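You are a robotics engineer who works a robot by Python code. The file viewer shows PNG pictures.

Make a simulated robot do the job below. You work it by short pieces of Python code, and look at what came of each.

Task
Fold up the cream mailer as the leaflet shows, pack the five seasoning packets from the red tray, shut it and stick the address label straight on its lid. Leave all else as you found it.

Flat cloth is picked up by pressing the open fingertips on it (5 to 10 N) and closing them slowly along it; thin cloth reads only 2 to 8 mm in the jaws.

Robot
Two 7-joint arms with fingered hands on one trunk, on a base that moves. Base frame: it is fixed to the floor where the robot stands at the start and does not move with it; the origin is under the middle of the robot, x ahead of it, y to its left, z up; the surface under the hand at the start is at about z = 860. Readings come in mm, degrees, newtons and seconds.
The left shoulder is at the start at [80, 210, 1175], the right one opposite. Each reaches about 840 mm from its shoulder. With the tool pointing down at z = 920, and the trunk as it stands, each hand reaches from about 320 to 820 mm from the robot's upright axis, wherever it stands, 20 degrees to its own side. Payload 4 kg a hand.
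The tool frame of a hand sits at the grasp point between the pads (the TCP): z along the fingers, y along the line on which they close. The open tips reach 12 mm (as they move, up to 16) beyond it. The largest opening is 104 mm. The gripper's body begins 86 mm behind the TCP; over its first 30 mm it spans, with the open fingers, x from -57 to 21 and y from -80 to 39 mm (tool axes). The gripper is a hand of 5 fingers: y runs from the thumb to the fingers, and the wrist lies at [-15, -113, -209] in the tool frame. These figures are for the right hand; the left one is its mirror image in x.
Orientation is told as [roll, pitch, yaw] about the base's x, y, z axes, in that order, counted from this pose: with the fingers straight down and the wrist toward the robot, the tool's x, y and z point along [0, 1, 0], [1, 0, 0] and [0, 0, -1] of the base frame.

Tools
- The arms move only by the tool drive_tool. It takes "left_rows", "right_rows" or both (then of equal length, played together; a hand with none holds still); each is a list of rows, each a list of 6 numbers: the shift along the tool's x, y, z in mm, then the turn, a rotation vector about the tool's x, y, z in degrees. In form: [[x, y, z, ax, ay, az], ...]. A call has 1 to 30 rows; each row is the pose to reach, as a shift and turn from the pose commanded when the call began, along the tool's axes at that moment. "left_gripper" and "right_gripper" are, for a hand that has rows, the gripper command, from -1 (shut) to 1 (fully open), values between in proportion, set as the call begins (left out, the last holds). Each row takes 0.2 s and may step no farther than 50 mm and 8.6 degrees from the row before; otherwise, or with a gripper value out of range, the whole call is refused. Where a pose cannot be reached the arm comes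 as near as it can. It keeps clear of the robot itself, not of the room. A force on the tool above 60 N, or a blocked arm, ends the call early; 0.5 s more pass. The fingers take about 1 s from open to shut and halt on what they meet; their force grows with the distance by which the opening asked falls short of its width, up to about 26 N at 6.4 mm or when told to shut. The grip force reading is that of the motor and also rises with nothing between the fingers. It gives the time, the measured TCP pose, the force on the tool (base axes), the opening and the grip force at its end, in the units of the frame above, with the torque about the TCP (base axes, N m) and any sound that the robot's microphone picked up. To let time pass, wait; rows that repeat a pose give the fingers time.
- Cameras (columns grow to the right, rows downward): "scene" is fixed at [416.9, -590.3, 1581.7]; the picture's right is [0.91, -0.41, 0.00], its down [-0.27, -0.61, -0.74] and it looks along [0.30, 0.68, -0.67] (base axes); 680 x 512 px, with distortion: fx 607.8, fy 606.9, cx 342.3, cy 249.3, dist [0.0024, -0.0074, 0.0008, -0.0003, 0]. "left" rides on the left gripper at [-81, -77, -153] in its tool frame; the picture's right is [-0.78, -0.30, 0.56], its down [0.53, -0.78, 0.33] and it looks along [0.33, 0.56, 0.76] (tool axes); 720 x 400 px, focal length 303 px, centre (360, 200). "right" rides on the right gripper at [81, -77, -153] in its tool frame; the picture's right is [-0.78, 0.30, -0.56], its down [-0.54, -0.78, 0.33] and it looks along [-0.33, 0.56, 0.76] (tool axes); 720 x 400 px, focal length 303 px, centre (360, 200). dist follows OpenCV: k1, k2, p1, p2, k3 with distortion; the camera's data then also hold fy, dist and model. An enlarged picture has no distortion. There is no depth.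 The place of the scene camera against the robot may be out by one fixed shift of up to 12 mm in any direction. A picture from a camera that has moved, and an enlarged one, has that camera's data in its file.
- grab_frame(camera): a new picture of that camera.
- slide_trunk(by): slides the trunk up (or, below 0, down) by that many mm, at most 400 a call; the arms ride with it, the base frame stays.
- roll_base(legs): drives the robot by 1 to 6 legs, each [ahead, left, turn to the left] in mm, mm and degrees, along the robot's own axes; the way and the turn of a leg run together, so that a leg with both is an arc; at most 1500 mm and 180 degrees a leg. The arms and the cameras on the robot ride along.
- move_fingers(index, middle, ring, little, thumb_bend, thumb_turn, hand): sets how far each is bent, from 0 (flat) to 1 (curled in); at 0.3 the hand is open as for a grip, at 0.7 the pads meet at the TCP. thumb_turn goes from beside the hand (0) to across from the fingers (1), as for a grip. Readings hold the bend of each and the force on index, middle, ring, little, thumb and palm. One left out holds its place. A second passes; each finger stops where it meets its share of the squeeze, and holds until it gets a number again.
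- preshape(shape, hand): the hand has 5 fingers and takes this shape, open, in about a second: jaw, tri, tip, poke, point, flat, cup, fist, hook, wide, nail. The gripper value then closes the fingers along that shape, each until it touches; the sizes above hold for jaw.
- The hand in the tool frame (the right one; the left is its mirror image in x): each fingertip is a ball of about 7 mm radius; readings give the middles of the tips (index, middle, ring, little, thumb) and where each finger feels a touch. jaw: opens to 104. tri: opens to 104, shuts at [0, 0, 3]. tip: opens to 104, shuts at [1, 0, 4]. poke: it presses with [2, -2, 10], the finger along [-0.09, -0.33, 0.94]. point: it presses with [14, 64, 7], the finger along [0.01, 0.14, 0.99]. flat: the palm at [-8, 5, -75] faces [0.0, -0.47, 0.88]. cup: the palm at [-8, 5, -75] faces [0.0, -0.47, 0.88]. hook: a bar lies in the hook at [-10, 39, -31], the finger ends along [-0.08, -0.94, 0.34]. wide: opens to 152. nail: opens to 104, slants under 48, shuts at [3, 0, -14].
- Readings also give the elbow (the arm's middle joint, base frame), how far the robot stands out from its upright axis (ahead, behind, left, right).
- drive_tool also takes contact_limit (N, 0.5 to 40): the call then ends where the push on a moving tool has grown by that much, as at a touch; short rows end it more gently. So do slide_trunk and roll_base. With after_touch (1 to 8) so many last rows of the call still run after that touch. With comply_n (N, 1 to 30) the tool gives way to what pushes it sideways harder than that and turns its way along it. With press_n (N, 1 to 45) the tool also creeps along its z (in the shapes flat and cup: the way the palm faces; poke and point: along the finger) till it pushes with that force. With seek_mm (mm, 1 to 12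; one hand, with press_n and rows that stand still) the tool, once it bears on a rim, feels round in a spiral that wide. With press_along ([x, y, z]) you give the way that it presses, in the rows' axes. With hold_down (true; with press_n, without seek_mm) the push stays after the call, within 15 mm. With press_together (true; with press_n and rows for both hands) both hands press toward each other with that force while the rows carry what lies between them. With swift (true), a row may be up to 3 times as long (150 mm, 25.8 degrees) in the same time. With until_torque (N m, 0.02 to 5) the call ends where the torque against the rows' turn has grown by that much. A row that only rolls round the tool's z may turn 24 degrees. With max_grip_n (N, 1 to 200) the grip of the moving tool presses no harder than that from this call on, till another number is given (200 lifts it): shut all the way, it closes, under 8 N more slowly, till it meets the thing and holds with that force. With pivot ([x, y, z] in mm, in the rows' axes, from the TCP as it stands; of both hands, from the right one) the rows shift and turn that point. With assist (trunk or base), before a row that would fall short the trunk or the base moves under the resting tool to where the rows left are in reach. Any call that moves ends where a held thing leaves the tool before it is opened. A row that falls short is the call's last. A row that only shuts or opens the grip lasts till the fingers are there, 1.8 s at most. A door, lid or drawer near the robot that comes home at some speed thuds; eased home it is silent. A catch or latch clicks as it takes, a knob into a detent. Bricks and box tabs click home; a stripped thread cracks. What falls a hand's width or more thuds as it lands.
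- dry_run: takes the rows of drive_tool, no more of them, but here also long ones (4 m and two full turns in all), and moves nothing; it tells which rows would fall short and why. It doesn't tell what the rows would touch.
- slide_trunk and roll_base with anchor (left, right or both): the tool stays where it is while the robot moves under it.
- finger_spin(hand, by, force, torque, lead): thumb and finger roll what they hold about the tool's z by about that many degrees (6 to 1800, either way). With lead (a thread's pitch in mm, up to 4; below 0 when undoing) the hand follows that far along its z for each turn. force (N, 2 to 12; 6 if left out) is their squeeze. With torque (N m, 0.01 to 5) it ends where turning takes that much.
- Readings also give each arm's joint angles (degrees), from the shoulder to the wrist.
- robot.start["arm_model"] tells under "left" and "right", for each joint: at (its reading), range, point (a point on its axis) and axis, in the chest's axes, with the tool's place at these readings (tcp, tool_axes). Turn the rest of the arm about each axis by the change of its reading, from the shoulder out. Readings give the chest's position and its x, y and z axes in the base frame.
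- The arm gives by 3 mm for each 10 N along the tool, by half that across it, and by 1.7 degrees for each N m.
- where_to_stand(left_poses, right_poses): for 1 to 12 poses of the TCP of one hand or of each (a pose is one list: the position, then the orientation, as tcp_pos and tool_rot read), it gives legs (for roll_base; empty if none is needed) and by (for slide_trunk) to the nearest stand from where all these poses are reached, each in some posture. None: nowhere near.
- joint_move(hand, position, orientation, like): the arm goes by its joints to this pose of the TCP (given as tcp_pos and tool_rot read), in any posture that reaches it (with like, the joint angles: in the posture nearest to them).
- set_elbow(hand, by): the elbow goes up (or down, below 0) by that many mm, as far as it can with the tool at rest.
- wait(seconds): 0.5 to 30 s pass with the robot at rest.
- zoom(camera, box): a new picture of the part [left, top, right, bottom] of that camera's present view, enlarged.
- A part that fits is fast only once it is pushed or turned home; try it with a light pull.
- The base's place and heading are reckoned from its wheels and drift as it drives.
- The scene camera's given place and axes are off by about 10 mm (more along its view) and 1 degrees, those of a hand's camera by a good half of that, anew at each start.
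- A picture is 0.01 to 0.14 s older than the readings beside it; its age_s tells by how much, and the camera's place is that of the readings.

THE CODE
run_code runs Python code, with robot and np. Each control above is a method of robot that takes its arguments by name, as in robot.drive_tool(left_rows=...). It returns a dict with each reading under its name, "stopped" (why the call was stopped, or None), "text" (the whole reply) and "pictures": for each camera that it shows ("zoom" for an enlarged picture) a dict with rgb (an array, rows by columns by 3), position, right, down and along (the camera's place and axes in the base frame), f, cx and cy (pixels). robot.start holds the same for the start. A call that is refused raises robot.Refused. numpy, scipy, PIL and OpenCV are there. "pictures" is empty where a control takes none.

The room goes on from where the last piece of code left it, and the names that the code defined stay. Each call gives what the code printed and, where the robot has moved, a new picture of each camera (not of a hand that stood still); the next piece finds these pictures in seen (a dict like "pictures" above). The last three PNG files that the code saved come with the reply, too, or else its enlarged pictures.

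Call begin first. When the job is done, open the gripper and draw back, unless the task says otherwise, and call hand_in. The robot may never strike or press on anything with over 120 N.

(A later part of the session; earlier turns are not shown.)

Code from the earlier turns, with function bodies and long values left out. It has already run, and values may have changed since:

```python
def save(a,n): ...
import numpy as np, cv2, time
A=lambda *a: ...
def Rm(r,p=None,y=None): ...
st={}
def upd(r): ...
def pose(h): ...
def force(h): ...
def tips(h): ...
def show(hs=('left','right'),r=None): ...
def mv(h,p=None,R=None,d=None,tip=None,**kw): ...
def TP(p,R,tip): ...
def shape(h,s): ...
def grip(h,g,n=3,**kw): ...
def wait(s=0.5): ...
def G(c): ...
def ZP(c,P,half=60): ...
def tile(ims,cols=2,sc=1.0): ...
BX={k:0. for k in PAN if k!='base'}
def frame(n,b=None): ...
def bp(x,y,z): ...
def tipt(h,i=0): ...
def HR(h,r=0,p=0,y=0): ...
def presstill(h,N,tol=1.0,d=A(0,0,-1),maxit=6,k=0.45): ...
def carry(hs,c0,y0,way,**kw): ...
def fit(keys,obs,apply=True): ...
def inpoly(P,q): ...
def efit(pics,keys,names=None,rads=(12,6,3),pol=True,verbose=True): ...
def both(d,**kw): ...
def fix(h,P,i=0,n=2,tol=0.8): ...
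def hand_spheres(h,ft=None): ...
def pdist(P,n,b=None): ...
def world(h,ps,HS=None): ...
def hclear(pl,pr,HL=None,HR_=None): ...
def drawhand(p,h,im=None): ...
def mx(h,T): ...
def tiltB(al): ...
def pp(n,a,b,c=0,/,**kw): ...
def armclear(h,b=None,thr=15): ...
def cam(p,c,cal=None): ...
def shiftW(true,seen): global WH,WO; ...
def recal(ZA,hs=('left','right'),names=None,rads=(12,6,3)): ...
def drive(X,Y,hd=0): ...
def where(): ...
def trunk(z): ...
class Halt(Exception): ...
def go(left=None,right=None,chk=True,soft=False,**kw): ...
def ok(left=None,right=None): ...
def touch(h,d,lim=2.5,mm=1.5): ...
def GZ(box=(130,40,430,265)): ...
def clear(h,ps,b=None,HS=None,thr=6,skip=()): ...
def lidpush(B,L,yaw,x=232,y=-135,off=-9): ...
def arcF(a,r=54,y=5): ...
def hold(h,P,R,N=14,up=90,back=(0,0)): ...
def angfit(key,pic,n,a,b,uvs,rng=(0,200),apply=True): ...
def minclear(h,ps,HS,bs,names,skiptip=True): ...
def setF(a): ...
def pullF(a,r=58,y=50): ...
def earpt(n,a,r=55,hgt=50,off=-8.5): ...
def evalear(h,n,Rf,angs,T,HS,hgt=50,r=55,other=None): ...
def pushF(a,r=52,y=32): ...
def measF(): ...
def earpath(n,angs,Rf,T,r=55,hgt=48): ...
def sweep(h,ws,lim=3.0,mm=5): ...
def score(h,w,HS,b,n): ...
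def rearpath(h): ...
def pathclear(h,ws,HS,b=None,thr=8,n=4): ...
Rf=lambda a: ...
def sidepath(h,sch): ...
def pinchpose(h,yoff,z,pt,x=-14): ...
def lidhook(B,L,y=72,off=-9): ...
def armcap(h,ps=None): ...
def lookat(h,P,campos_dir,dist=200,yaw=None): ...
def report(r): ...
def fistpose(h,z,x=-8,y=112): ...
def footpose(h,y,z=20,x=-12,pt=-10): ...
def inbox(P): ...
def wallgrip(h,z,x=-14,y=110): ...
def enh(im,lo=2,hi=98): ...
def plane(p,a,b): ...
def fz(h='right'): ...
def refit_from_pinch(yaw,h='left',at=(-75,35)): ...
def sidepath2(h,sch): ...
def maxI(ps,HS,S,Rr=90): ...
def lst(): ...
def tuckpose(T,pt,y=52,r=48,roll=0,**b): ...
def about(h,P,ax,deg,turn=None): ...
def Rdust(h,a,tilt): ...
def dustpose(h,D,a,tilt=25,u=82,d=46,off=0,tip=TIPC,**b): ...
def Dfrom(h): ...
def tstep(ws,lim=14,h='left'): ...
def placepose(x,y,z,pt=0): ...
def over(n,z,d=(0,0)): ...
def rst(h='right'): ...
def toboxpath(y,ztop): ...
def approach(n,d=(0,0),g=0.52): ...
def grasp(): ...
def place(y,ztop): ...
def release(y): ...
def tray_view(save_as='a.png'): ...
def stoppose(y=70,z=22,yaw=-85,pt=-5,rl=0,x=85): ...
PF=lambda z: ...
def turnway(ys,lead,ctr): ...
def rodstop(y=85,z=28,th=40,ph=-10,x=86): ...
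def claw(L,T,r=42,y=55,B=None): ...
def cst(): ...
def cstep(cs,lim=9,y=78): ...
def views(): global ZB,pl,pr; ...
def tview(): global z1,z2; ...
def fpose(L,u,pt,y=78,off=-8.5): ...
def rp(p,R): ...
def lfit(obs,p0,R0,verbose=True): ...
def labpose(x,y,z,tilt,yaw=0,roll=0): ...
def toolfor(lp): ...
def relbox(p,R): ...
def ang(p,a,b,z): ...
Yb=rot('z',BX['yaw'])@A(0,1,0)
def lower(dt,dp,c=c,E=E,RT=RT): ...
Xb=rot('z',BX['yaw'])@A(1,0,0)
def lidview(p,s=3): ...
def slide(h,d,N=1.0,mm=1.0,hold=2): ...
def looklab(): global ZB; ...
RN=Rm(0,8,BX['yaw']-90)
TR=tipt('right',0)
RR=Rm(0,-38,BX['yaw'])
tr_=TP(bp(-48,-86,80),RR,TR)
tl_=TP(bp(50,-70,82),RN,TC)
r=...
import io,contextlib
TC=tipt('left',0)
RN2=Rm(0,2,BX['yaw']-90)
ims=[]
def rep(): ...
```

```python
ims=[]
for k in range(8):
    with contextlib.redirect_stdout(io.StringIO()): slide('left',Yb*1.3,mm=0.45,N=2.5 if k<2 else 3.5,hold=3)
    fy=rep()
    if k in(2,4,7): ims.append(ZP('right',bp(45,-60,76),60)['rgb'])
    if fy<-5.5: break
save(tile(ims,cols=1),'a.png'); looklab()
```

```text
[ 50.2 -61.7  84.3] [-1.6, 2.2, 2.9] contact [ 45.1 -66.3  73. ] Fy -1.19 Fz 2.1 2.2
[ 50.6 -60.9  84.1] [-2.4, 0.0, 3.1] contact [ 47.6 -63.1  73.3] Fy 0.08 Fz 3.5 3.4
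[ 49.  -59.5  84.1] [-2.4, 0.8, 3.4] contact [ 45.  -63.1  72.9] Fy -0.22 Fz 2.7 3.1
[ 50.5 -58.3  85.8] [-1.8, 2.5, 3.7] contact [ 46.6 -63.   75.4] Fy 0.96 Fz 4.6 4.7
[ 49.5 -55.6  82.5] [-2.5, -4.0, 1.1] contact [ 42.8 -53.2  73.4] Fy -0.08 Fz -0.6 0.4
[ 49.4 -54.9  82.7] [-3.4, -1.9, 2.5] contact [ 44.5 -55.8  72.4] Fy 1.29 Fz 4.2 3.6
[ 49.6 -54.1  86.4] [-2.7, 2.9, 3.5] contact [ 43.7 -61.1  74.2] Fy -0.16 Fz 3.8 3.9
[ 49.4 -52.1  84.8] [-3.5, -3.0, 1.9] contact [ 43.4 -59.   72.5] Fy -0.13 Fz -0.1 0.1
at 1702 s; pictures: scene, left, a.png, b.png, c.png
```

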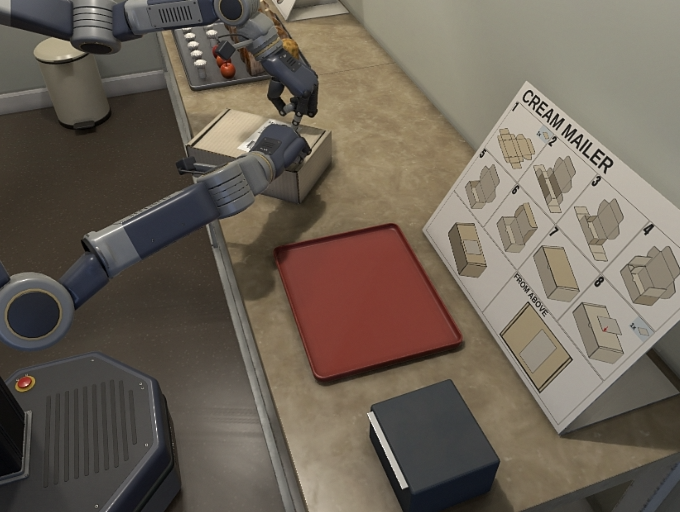

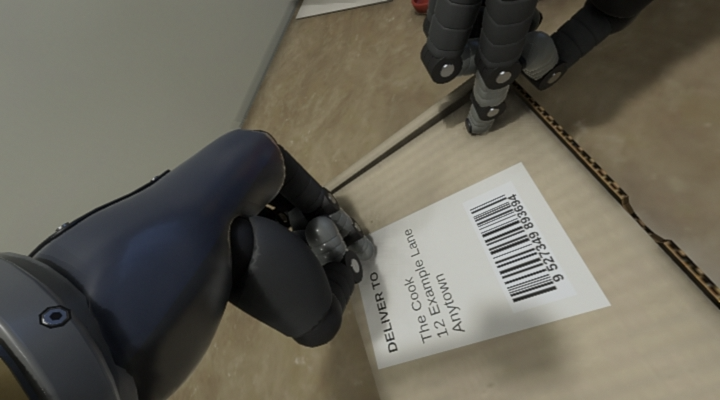

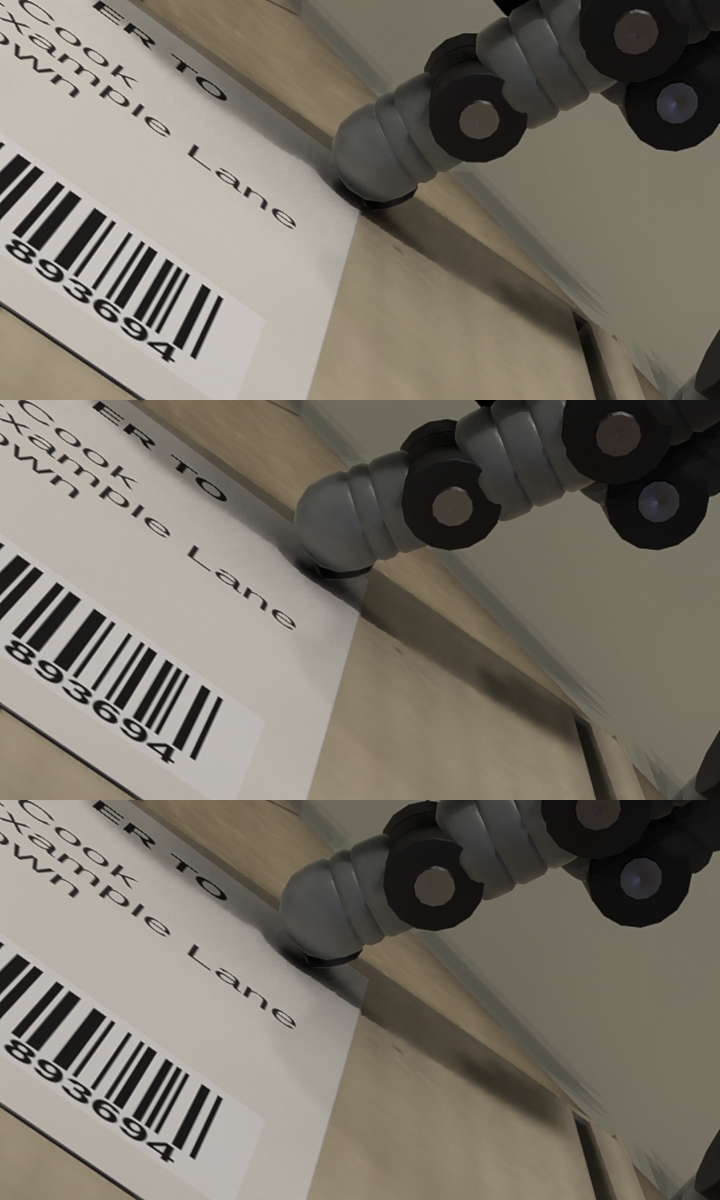

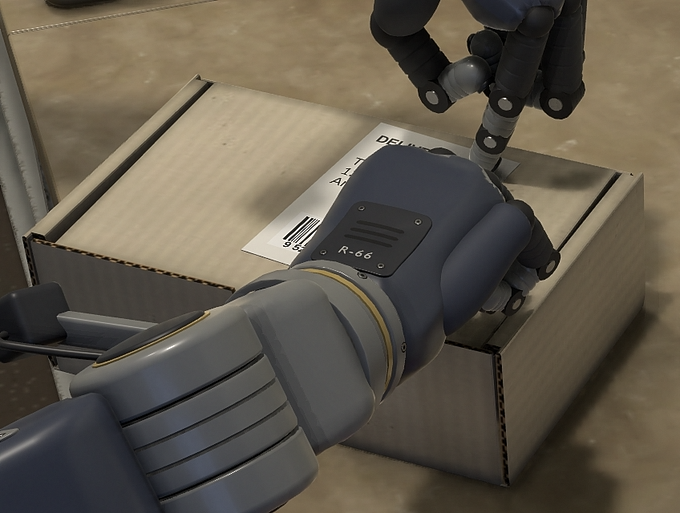

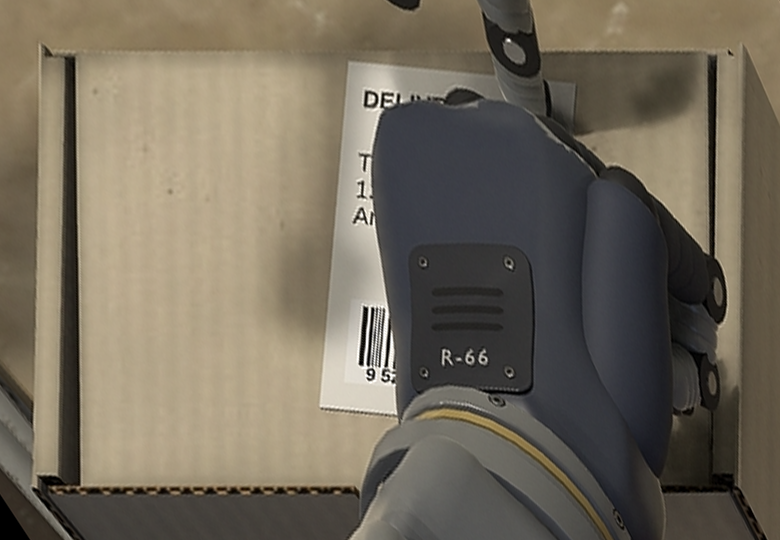

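```python
mv('left',d=A(0,0,12),mm=4)
shape('left','poke'); TC=tipt('left',0)
RQ=Rm(0,-33,BX['yaw']-90)
def lab(u,v,z): 
    a=np.radians(-5.7); return bp(7.3+u*np.cos(a)-v*np.sin(a),-19.5+u*np.sin(a)+v*np.cos(a),z)
for q_ in (lab(45,-28,81),lab(45,28,81)): print(hclear(TP(q_,RQ,TC),pose('right')))
go(left=[TP(lab(45,-28,97),RQ,TC),TP(lab(45,-28,87),RQ,TC)],mm=6,hold=2)
print(touch('left',A(0,0,-10),lim=2,mm=0.8))
slide('left',Yb*0.5,N=5,hold=8)
slide('left',lab(45,28,0)-lab(45,-28,0),N=5,mm=2.5,hold=4)
print(force('left')@Yb)
looklab()
```

```text
('f0p', 'f0p', 71)
('f0p', 'f0p', 100)
True
left p [174.2 -57.4  80.8] rpy [  0.2 -33.4 -41.6] F [ 2.  -0.   4.5] w 0.0 ff [4.8, 0.0, 0.0, 0.0, 0.1, 0.0] q [30, 38, -49, 72, 68, -36, -43]
[ 50.1 -53.6  79. ] [[-2.3, -1.6, 7.4], None, None, None, None]
left p [137.3 -17.8  79.7] rpy [  0.2 -33.4 -41.6] F [ 2.1 -2.2  4.2] w 0.0 ff [4.8, 0.0, 0.0, 0.0, 0.0, 0.1] q [40, 30, -49, 81, 68, -44, -47]
[55.  -2.8 78.9] [[-1.6, 2.5, 8.3], None, None, None, None]
-3.048723703485687
at 1717 s; pictures: scene, left, b.png, c.png
```

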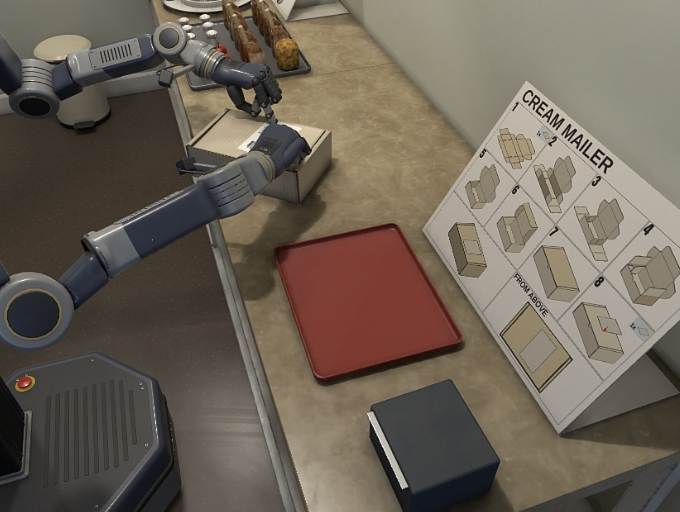

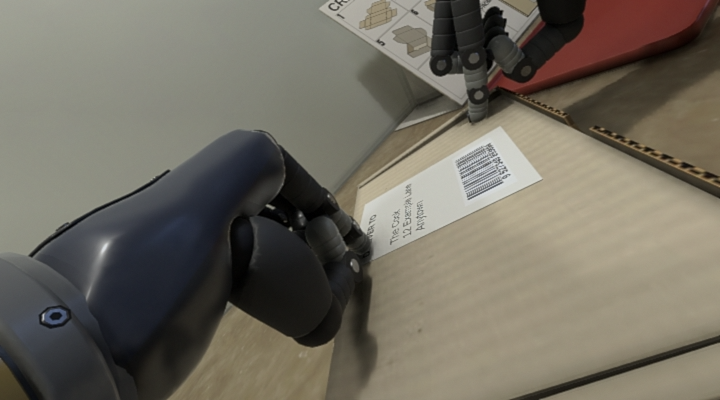

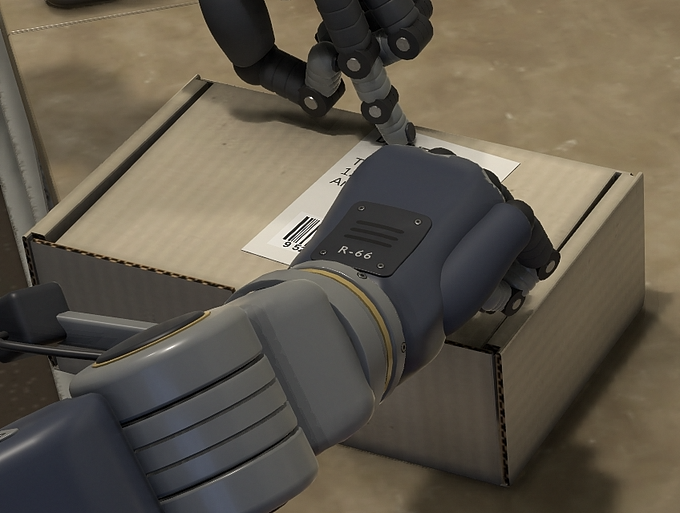

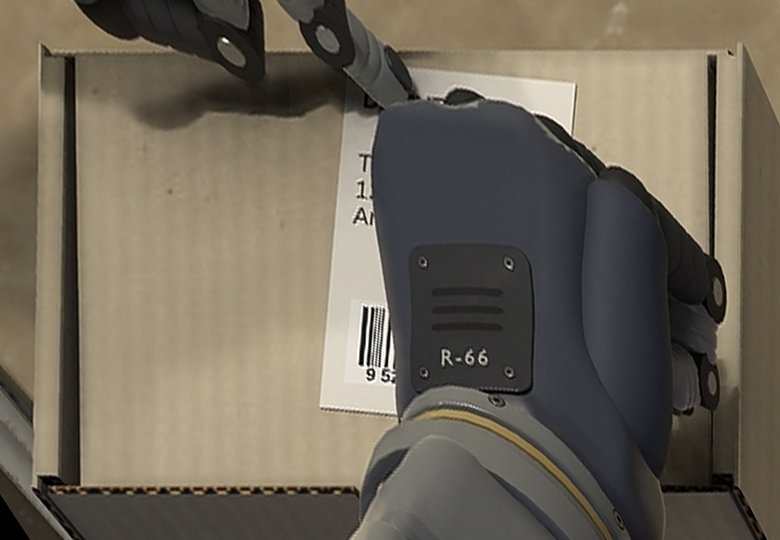

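```python
mv('left',d=A(0,0,12),mm=5)
pa,Ra=pose('right')
go(right=[(pa+A(0,0,20),Ra),(pa+A(-40,-70,70),Ra),(A(20,-330,200),Rm(0,-25,25))],mm=15)
shape('left','poke'); TC=tipt('left',0)
RQ=Rm(0,-25,BX['yaw']-90)
for u,v in ((20,26),(20,0),(20,-26),(0,0),(-15,-26),(-15,26),(-44,26),(-44,0),(-44,-26)):
    go(left=TP(lab(u,v,86),RQ,TC),mm=12,hold=1)
    touch('left',A(0,0,-12),lim=2,mm=1.2)
    with contextlib.redirect_stdout(io.StringIO()): slide('left',A(0,0,-0.3),N=6,hold=7)
    print(u,v,inbox(tips('left')[0]),force('left'))
    mv('left',d=A(0,0,13),mm=6)
go(left=TP(bp(20,70,150),RQ,TC),mm=15,hold=1)
looklab()
```

```text
20 26 [31.8  5.6 78.5] [-2.3 -0.1  6.4]
20 0 [ 27.8 -27.   79. ] [ 0.2 -1.4  5.9]
20 -26 [ 24.2 -48.   76. ] [ 1.6 -1.7  5.2]
0 0 [  6.8 -22.9  76.5] [ 0.1 -0.6  5.6]
-15 -26 [ -8.2 -44.9  78.5] [-1.8  0.8  6.9]
-15 26 [-3.5  7.5 75.8] [-2.3  0.8  6.4]
-44 26 [-32.3   9.4  77.4] [-2.2 -0.8  5.8]
-44 0 [-35.2 -16.7  76.4] [0.1 0.3 4.8]
-44 -26 [-39.5 -45.   76.6] [-0.9  0.3  6.2]
at 1783 s; pictures: scene, right, left, b.png, c.png
```

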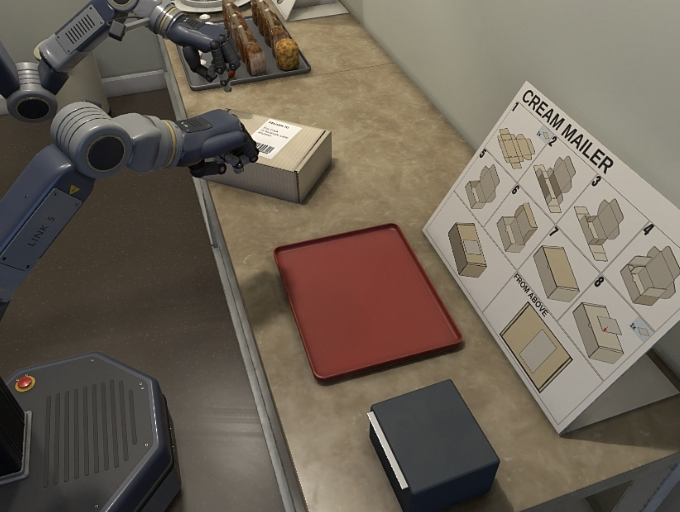

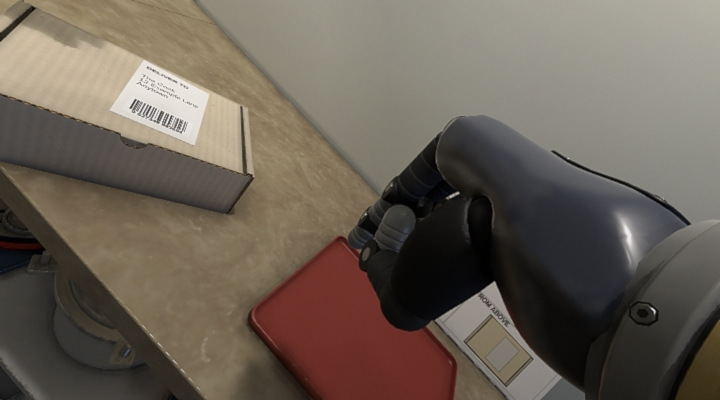

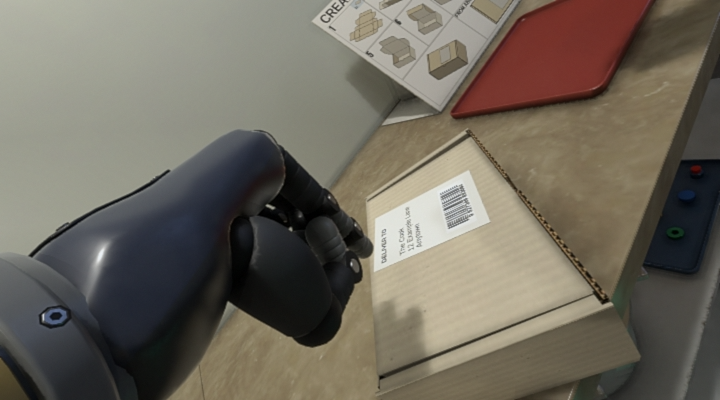

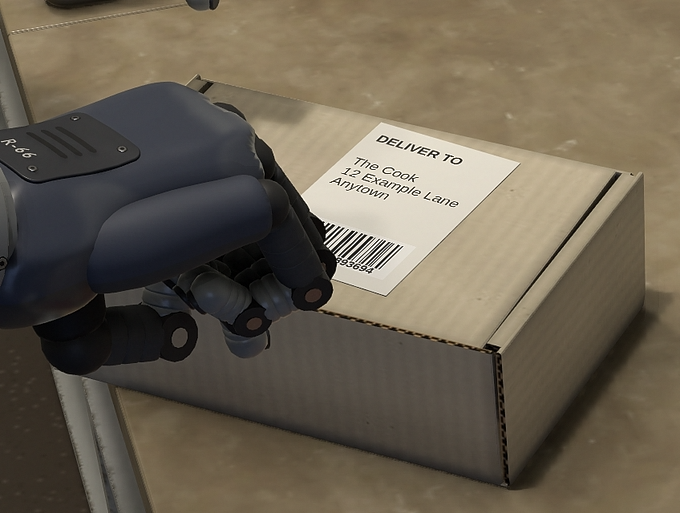

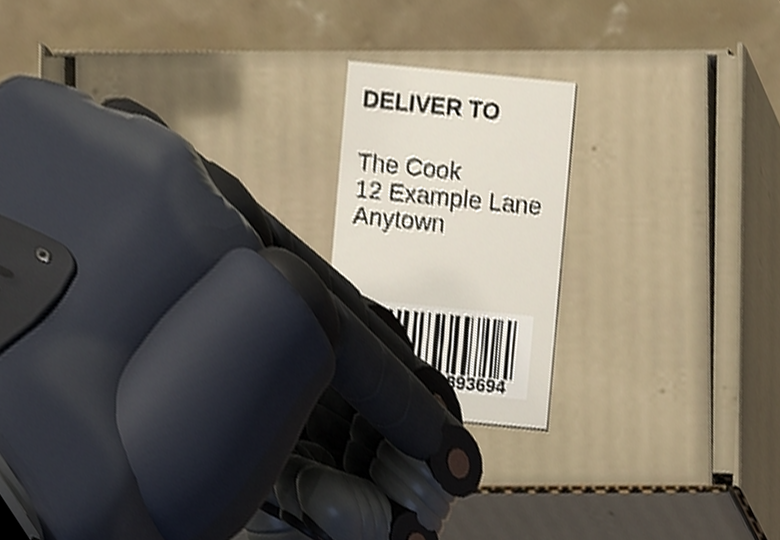

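```python
go(left=(A(-40,250,230),Rm(0,-15,-35)))
shape('right','poke'); TR=tipt('right',0)
for pt in (-40,-50,-55):
    for z in (45,52):
        RU=Rm(0,pt,32); ps=TP(bp(-85,85,z),RU,TR); pe=(ps[0]+A(85,45,0),RU)
        print(pt,z,clear('right',ps,thr=12),{k:v for k,v in clear('right',pe,thr=25).items() if k=='table'},ok(right=[(ps[0]+A(-30,-30,90),RU),ps,pe]))
```

```text
-40 45 {'F': ('f0m', -8), 'L': ('f0m', -3), 'T': ('f0m', -6)} {} ok
-40 52 {'F': ('f0m', -8), 'L': ('f0m', -5), 'T': ('f0m', -6)} {} ok
-50 45 {'F': ('f0m', -6), 'L': ('f0m', 1), 'T': ('f0m', -3)} {} ok
-50 52 {'F': ('f0m', -5), 'L': ('f0m', -2), 'T': ('f0m', -3)} {} ok
-55 45 {'F': ('f0m', -4), 'L': ('f0m', 2), 'T': ('f0m', -2)} {} ok
-55 52 {'F': ('f0m', -4), 'L': ('f0m', 0), 'T': ('f0m', -2)} {} ok
at 1787 s; pictures: scene, left
```

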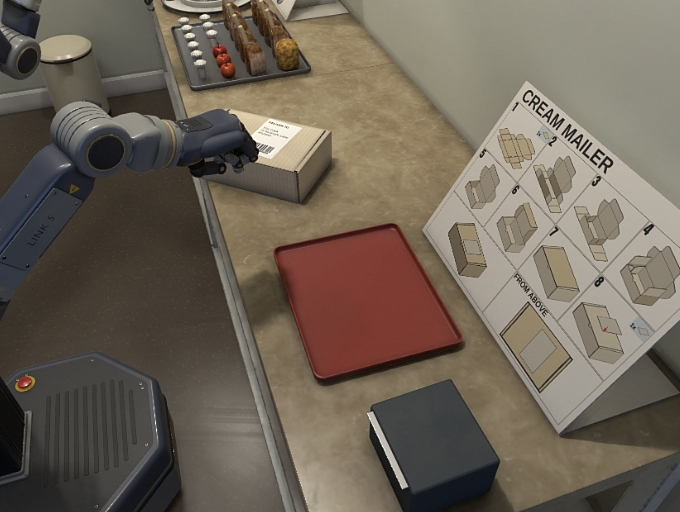

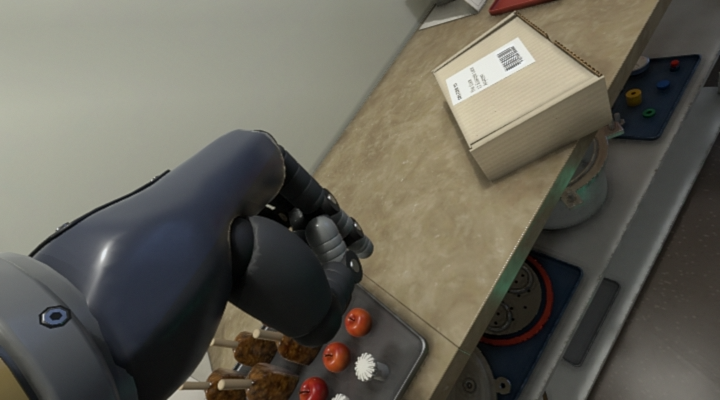

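```python
shape('right','point'); TR=tipt('right',0); print(st['right_fingertips'])
RU=Rm(0,-25,32); ps=TP(bp(-85,85,40),RU,TR); pe=(ps[0]+A(85,45,0),RU)
pre=(ps[0]-Xb*18,RU); up=(pre[0]+A(-10,-10,110),RU)
print(clear('right',ps,thr=12),{k:v for k,v in clear('right',pe,thr=25).items() if k=='table'},ok(right=[up,pre,ps,pe]))
print(pathclear('right',[pose('right'),up,pre],hand_spheres('right'),thr=12),hclear(pose('left'),up))
```

```text
[[14.0, 65.4, -2.1], [-9.4, -7.3, -52.3], [-25.2, -9.2, -60.1], [-38.1, -11.5, -60.3], [18.7, 33.9, -26.1]]
{'F': ('tip0', 2), 'T': ('tip0', 5)} {} ok
{} ('f0p', 'f0m', 323)
at 1788 s; pictures: scene
```

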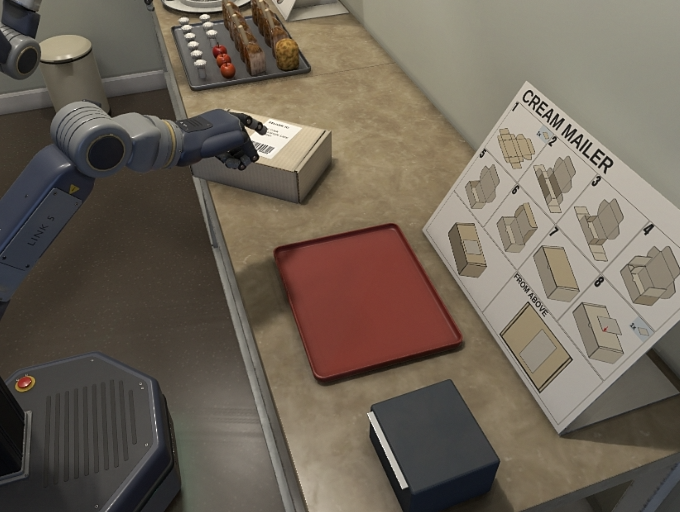

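```python
go(right=[up,pre],mm=20,hold=1)
r=go(right=[ps,(ps[0]+A(38,34,0),RU)],mm=3,contact_limit=5,hold=1)
show('right')
ZB=GZ((160,60,400,240)); save(ZB['rgb'],'a.png')
```

```text
right p [-22.4 -80.1  10.8] rpy [ -0.2 -24.8  32.2] F [ 0.2 -0.1 -0.4] w 95.7 ff [0.8, 0.1, 0.0, 0.1, 0.0, 0.0] q [66, 9, -105, 102, -2, -38, 12]
at 1798 s; pictures: scene, right, a.png
```

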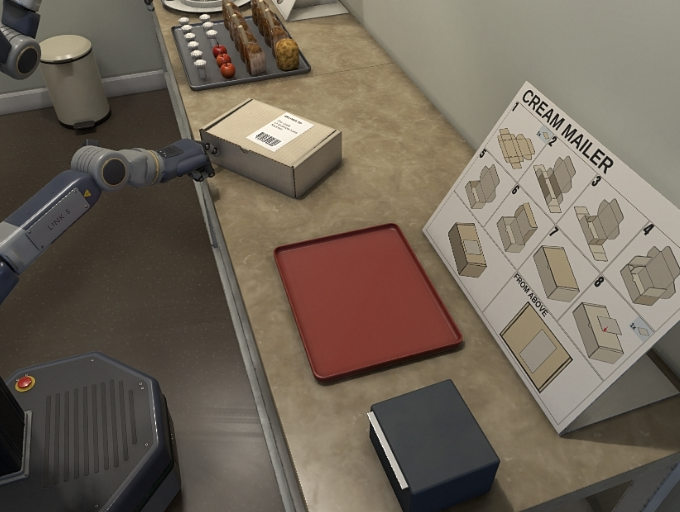

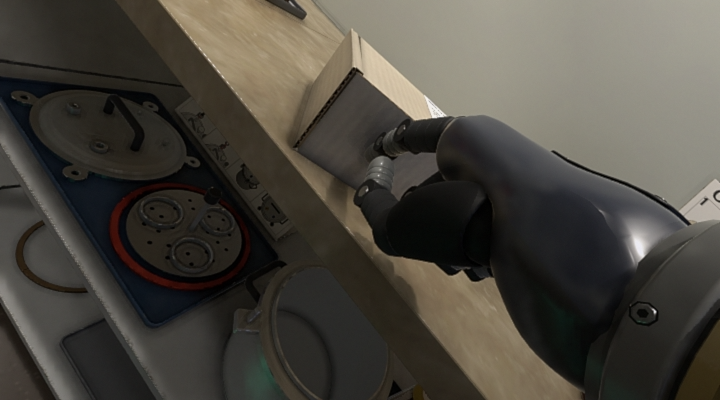

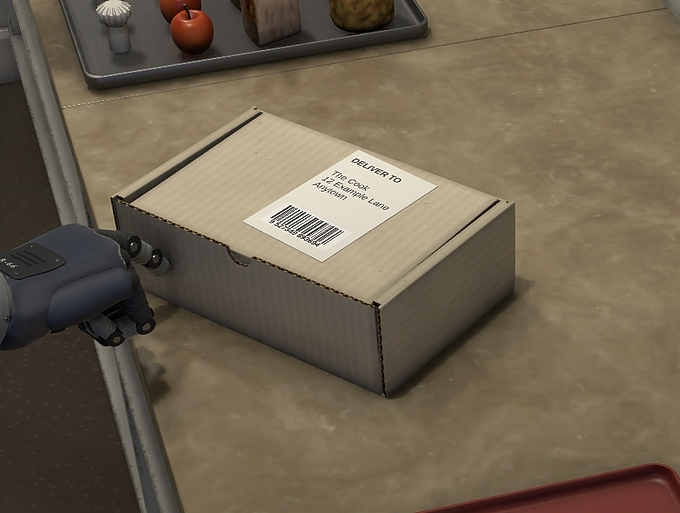

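```python
pa,Ra=pose('right')
r=go(right=(pa+A(45,24,3),RU),mm=3,contact_limit=5,hold=1)
show('right')
pa,Ra=pose('right')
go(right=[(pa+A(-25,-15,5),RU),(pa+A(-50,-40,120),RU)],mm=15,hold=1)
ZB=GZ((190,70,390,220)); save(ZB['rgb'],'a.png')
save(ZP('left',A(150,-20,40),150)['rgb'],'b.png')
```

```text
right p [ 20.5 -56.8  14.6] rpy [  0.  -25.2  32. ] F [-0.5 -0.3 -1. ] w 0.0 ff [0.4, 0.1, 0.1, 0.1, 0.1, 0.0] q [28, 19, -74, 93, -2, -38, 23]
at 1805 s; pictures: scene, right, a.png, b.png
```

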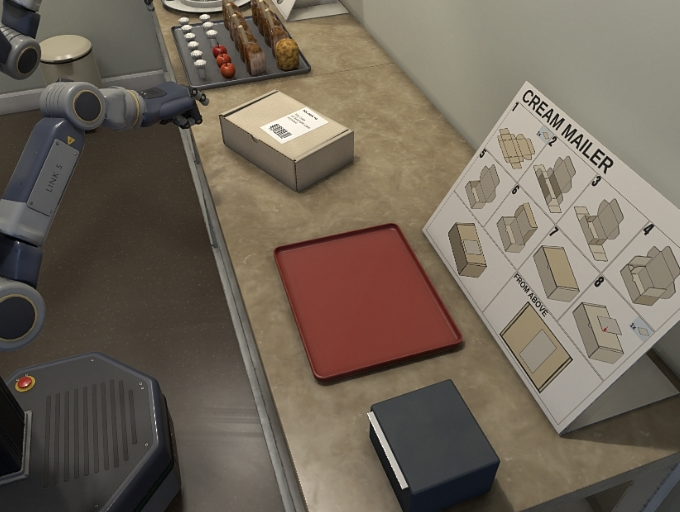

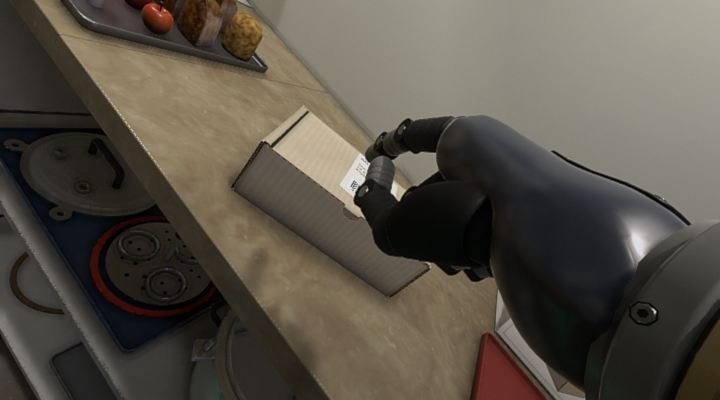

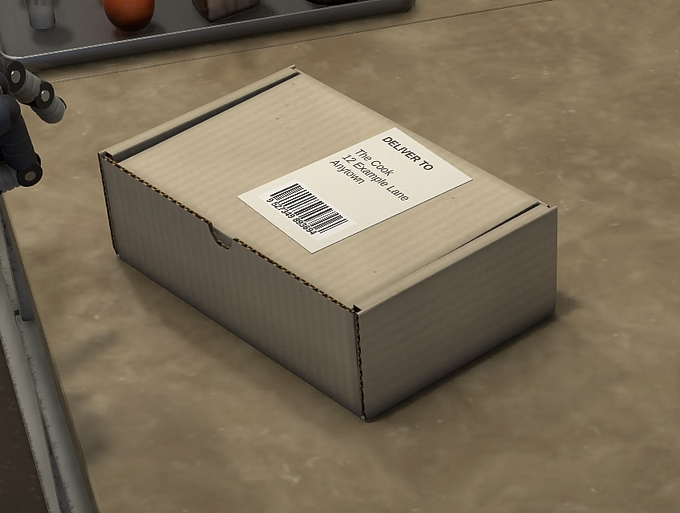

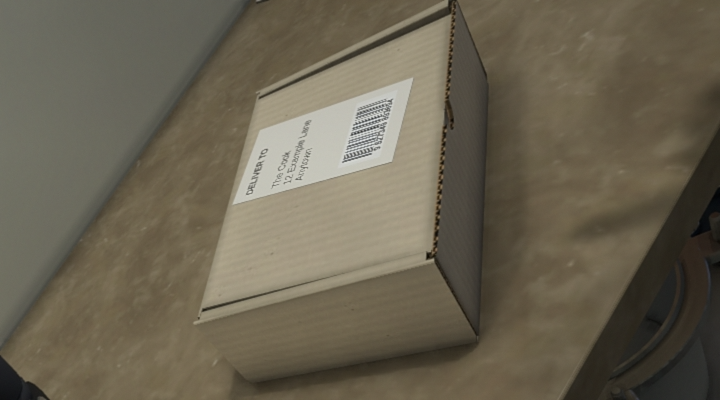

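```python
pa,Ra=pose('right')
go(right=(A(-40,-300,220),Rm(0,-25,25)),mm=20)
shape('right','jaw'); shape('left','jaw'); grip('right',1,max_grip_n=200); grip('left',1,max_grip_n=200)
drive(-600,-115)
wait(8)
s_end=G('scene'); s0=robot.start['pictures']['scene']['rgb']
save(tile([s0,s_end['rgb']],cols=2),'a.png')
ZB=GZ((200,75,370,203)); save(ZB['rgb'],'b.png')
show()
```

```text
robot W [-601.8 -113.6] -1.6 chest z 381
left p [-156.8  250.7  229.1] rpy [ -0.1 -15.  -35. ] F [-0.5 -0.1  0.1] w 99.1 ff [0.0, 0.1, 0.1, 0.0, 0.0, 0.0] q [70, 46, -27, 101, 75, -103, -35]
right p [-159.6 -300.   219.4] rpy [ -0.2 -24.8  25. ] F [0.1 0.5 0.8] w 96.2 ff [0.0, 0.0, 0.0, 0.1, 0.0, 0.1] q [69, 32, -58, 132, 48, -79, -2]
at 1822 s; pictures: scene, right, left, a.png, b.png
```

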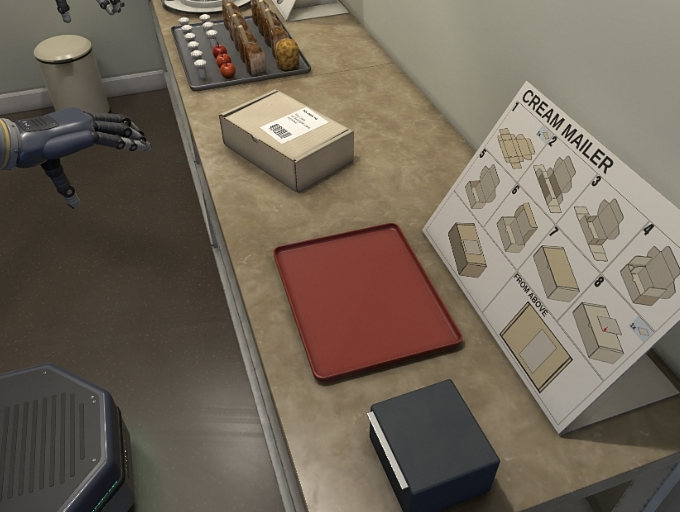

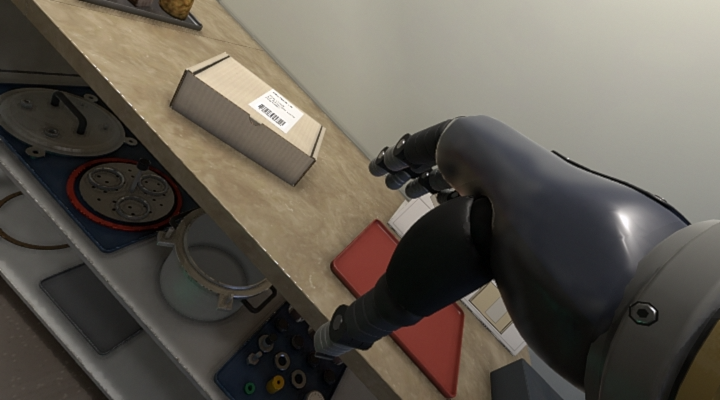

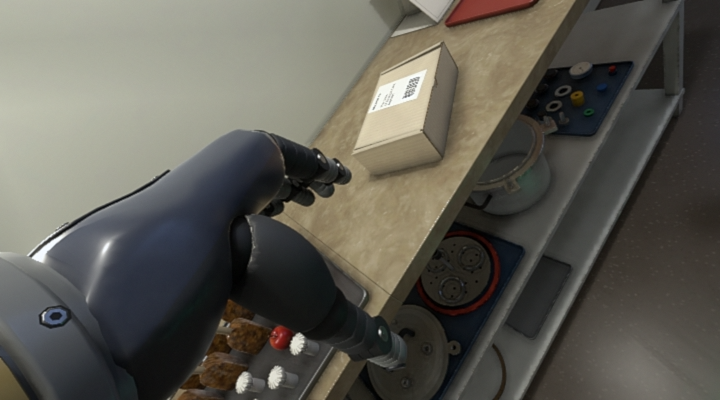

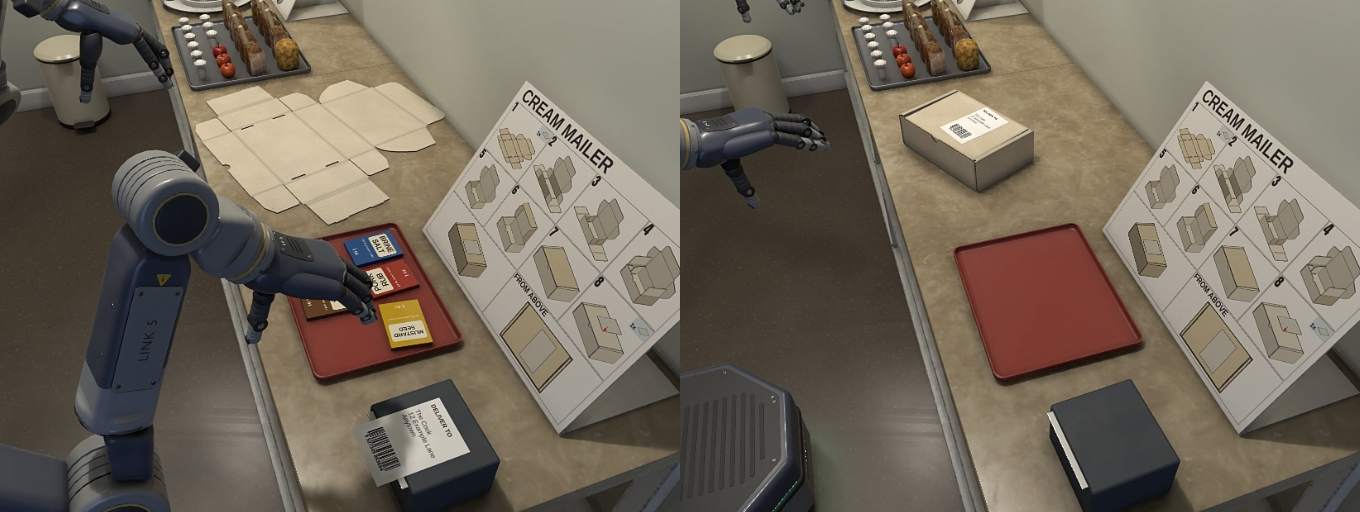

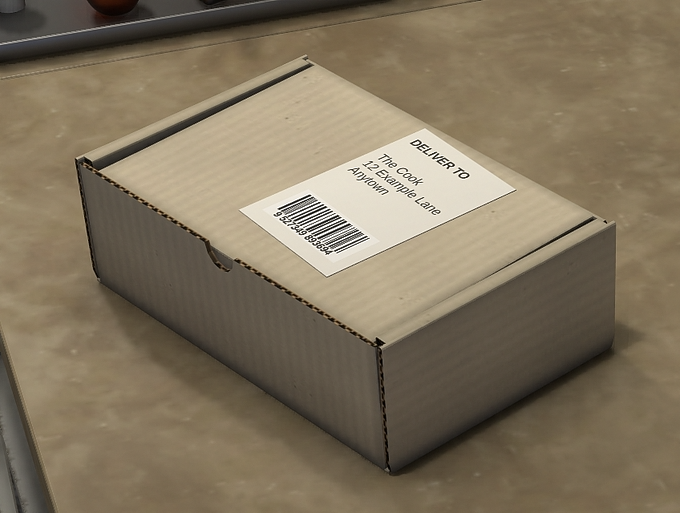

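Request:
hand_in()

```text
Handed in.
```

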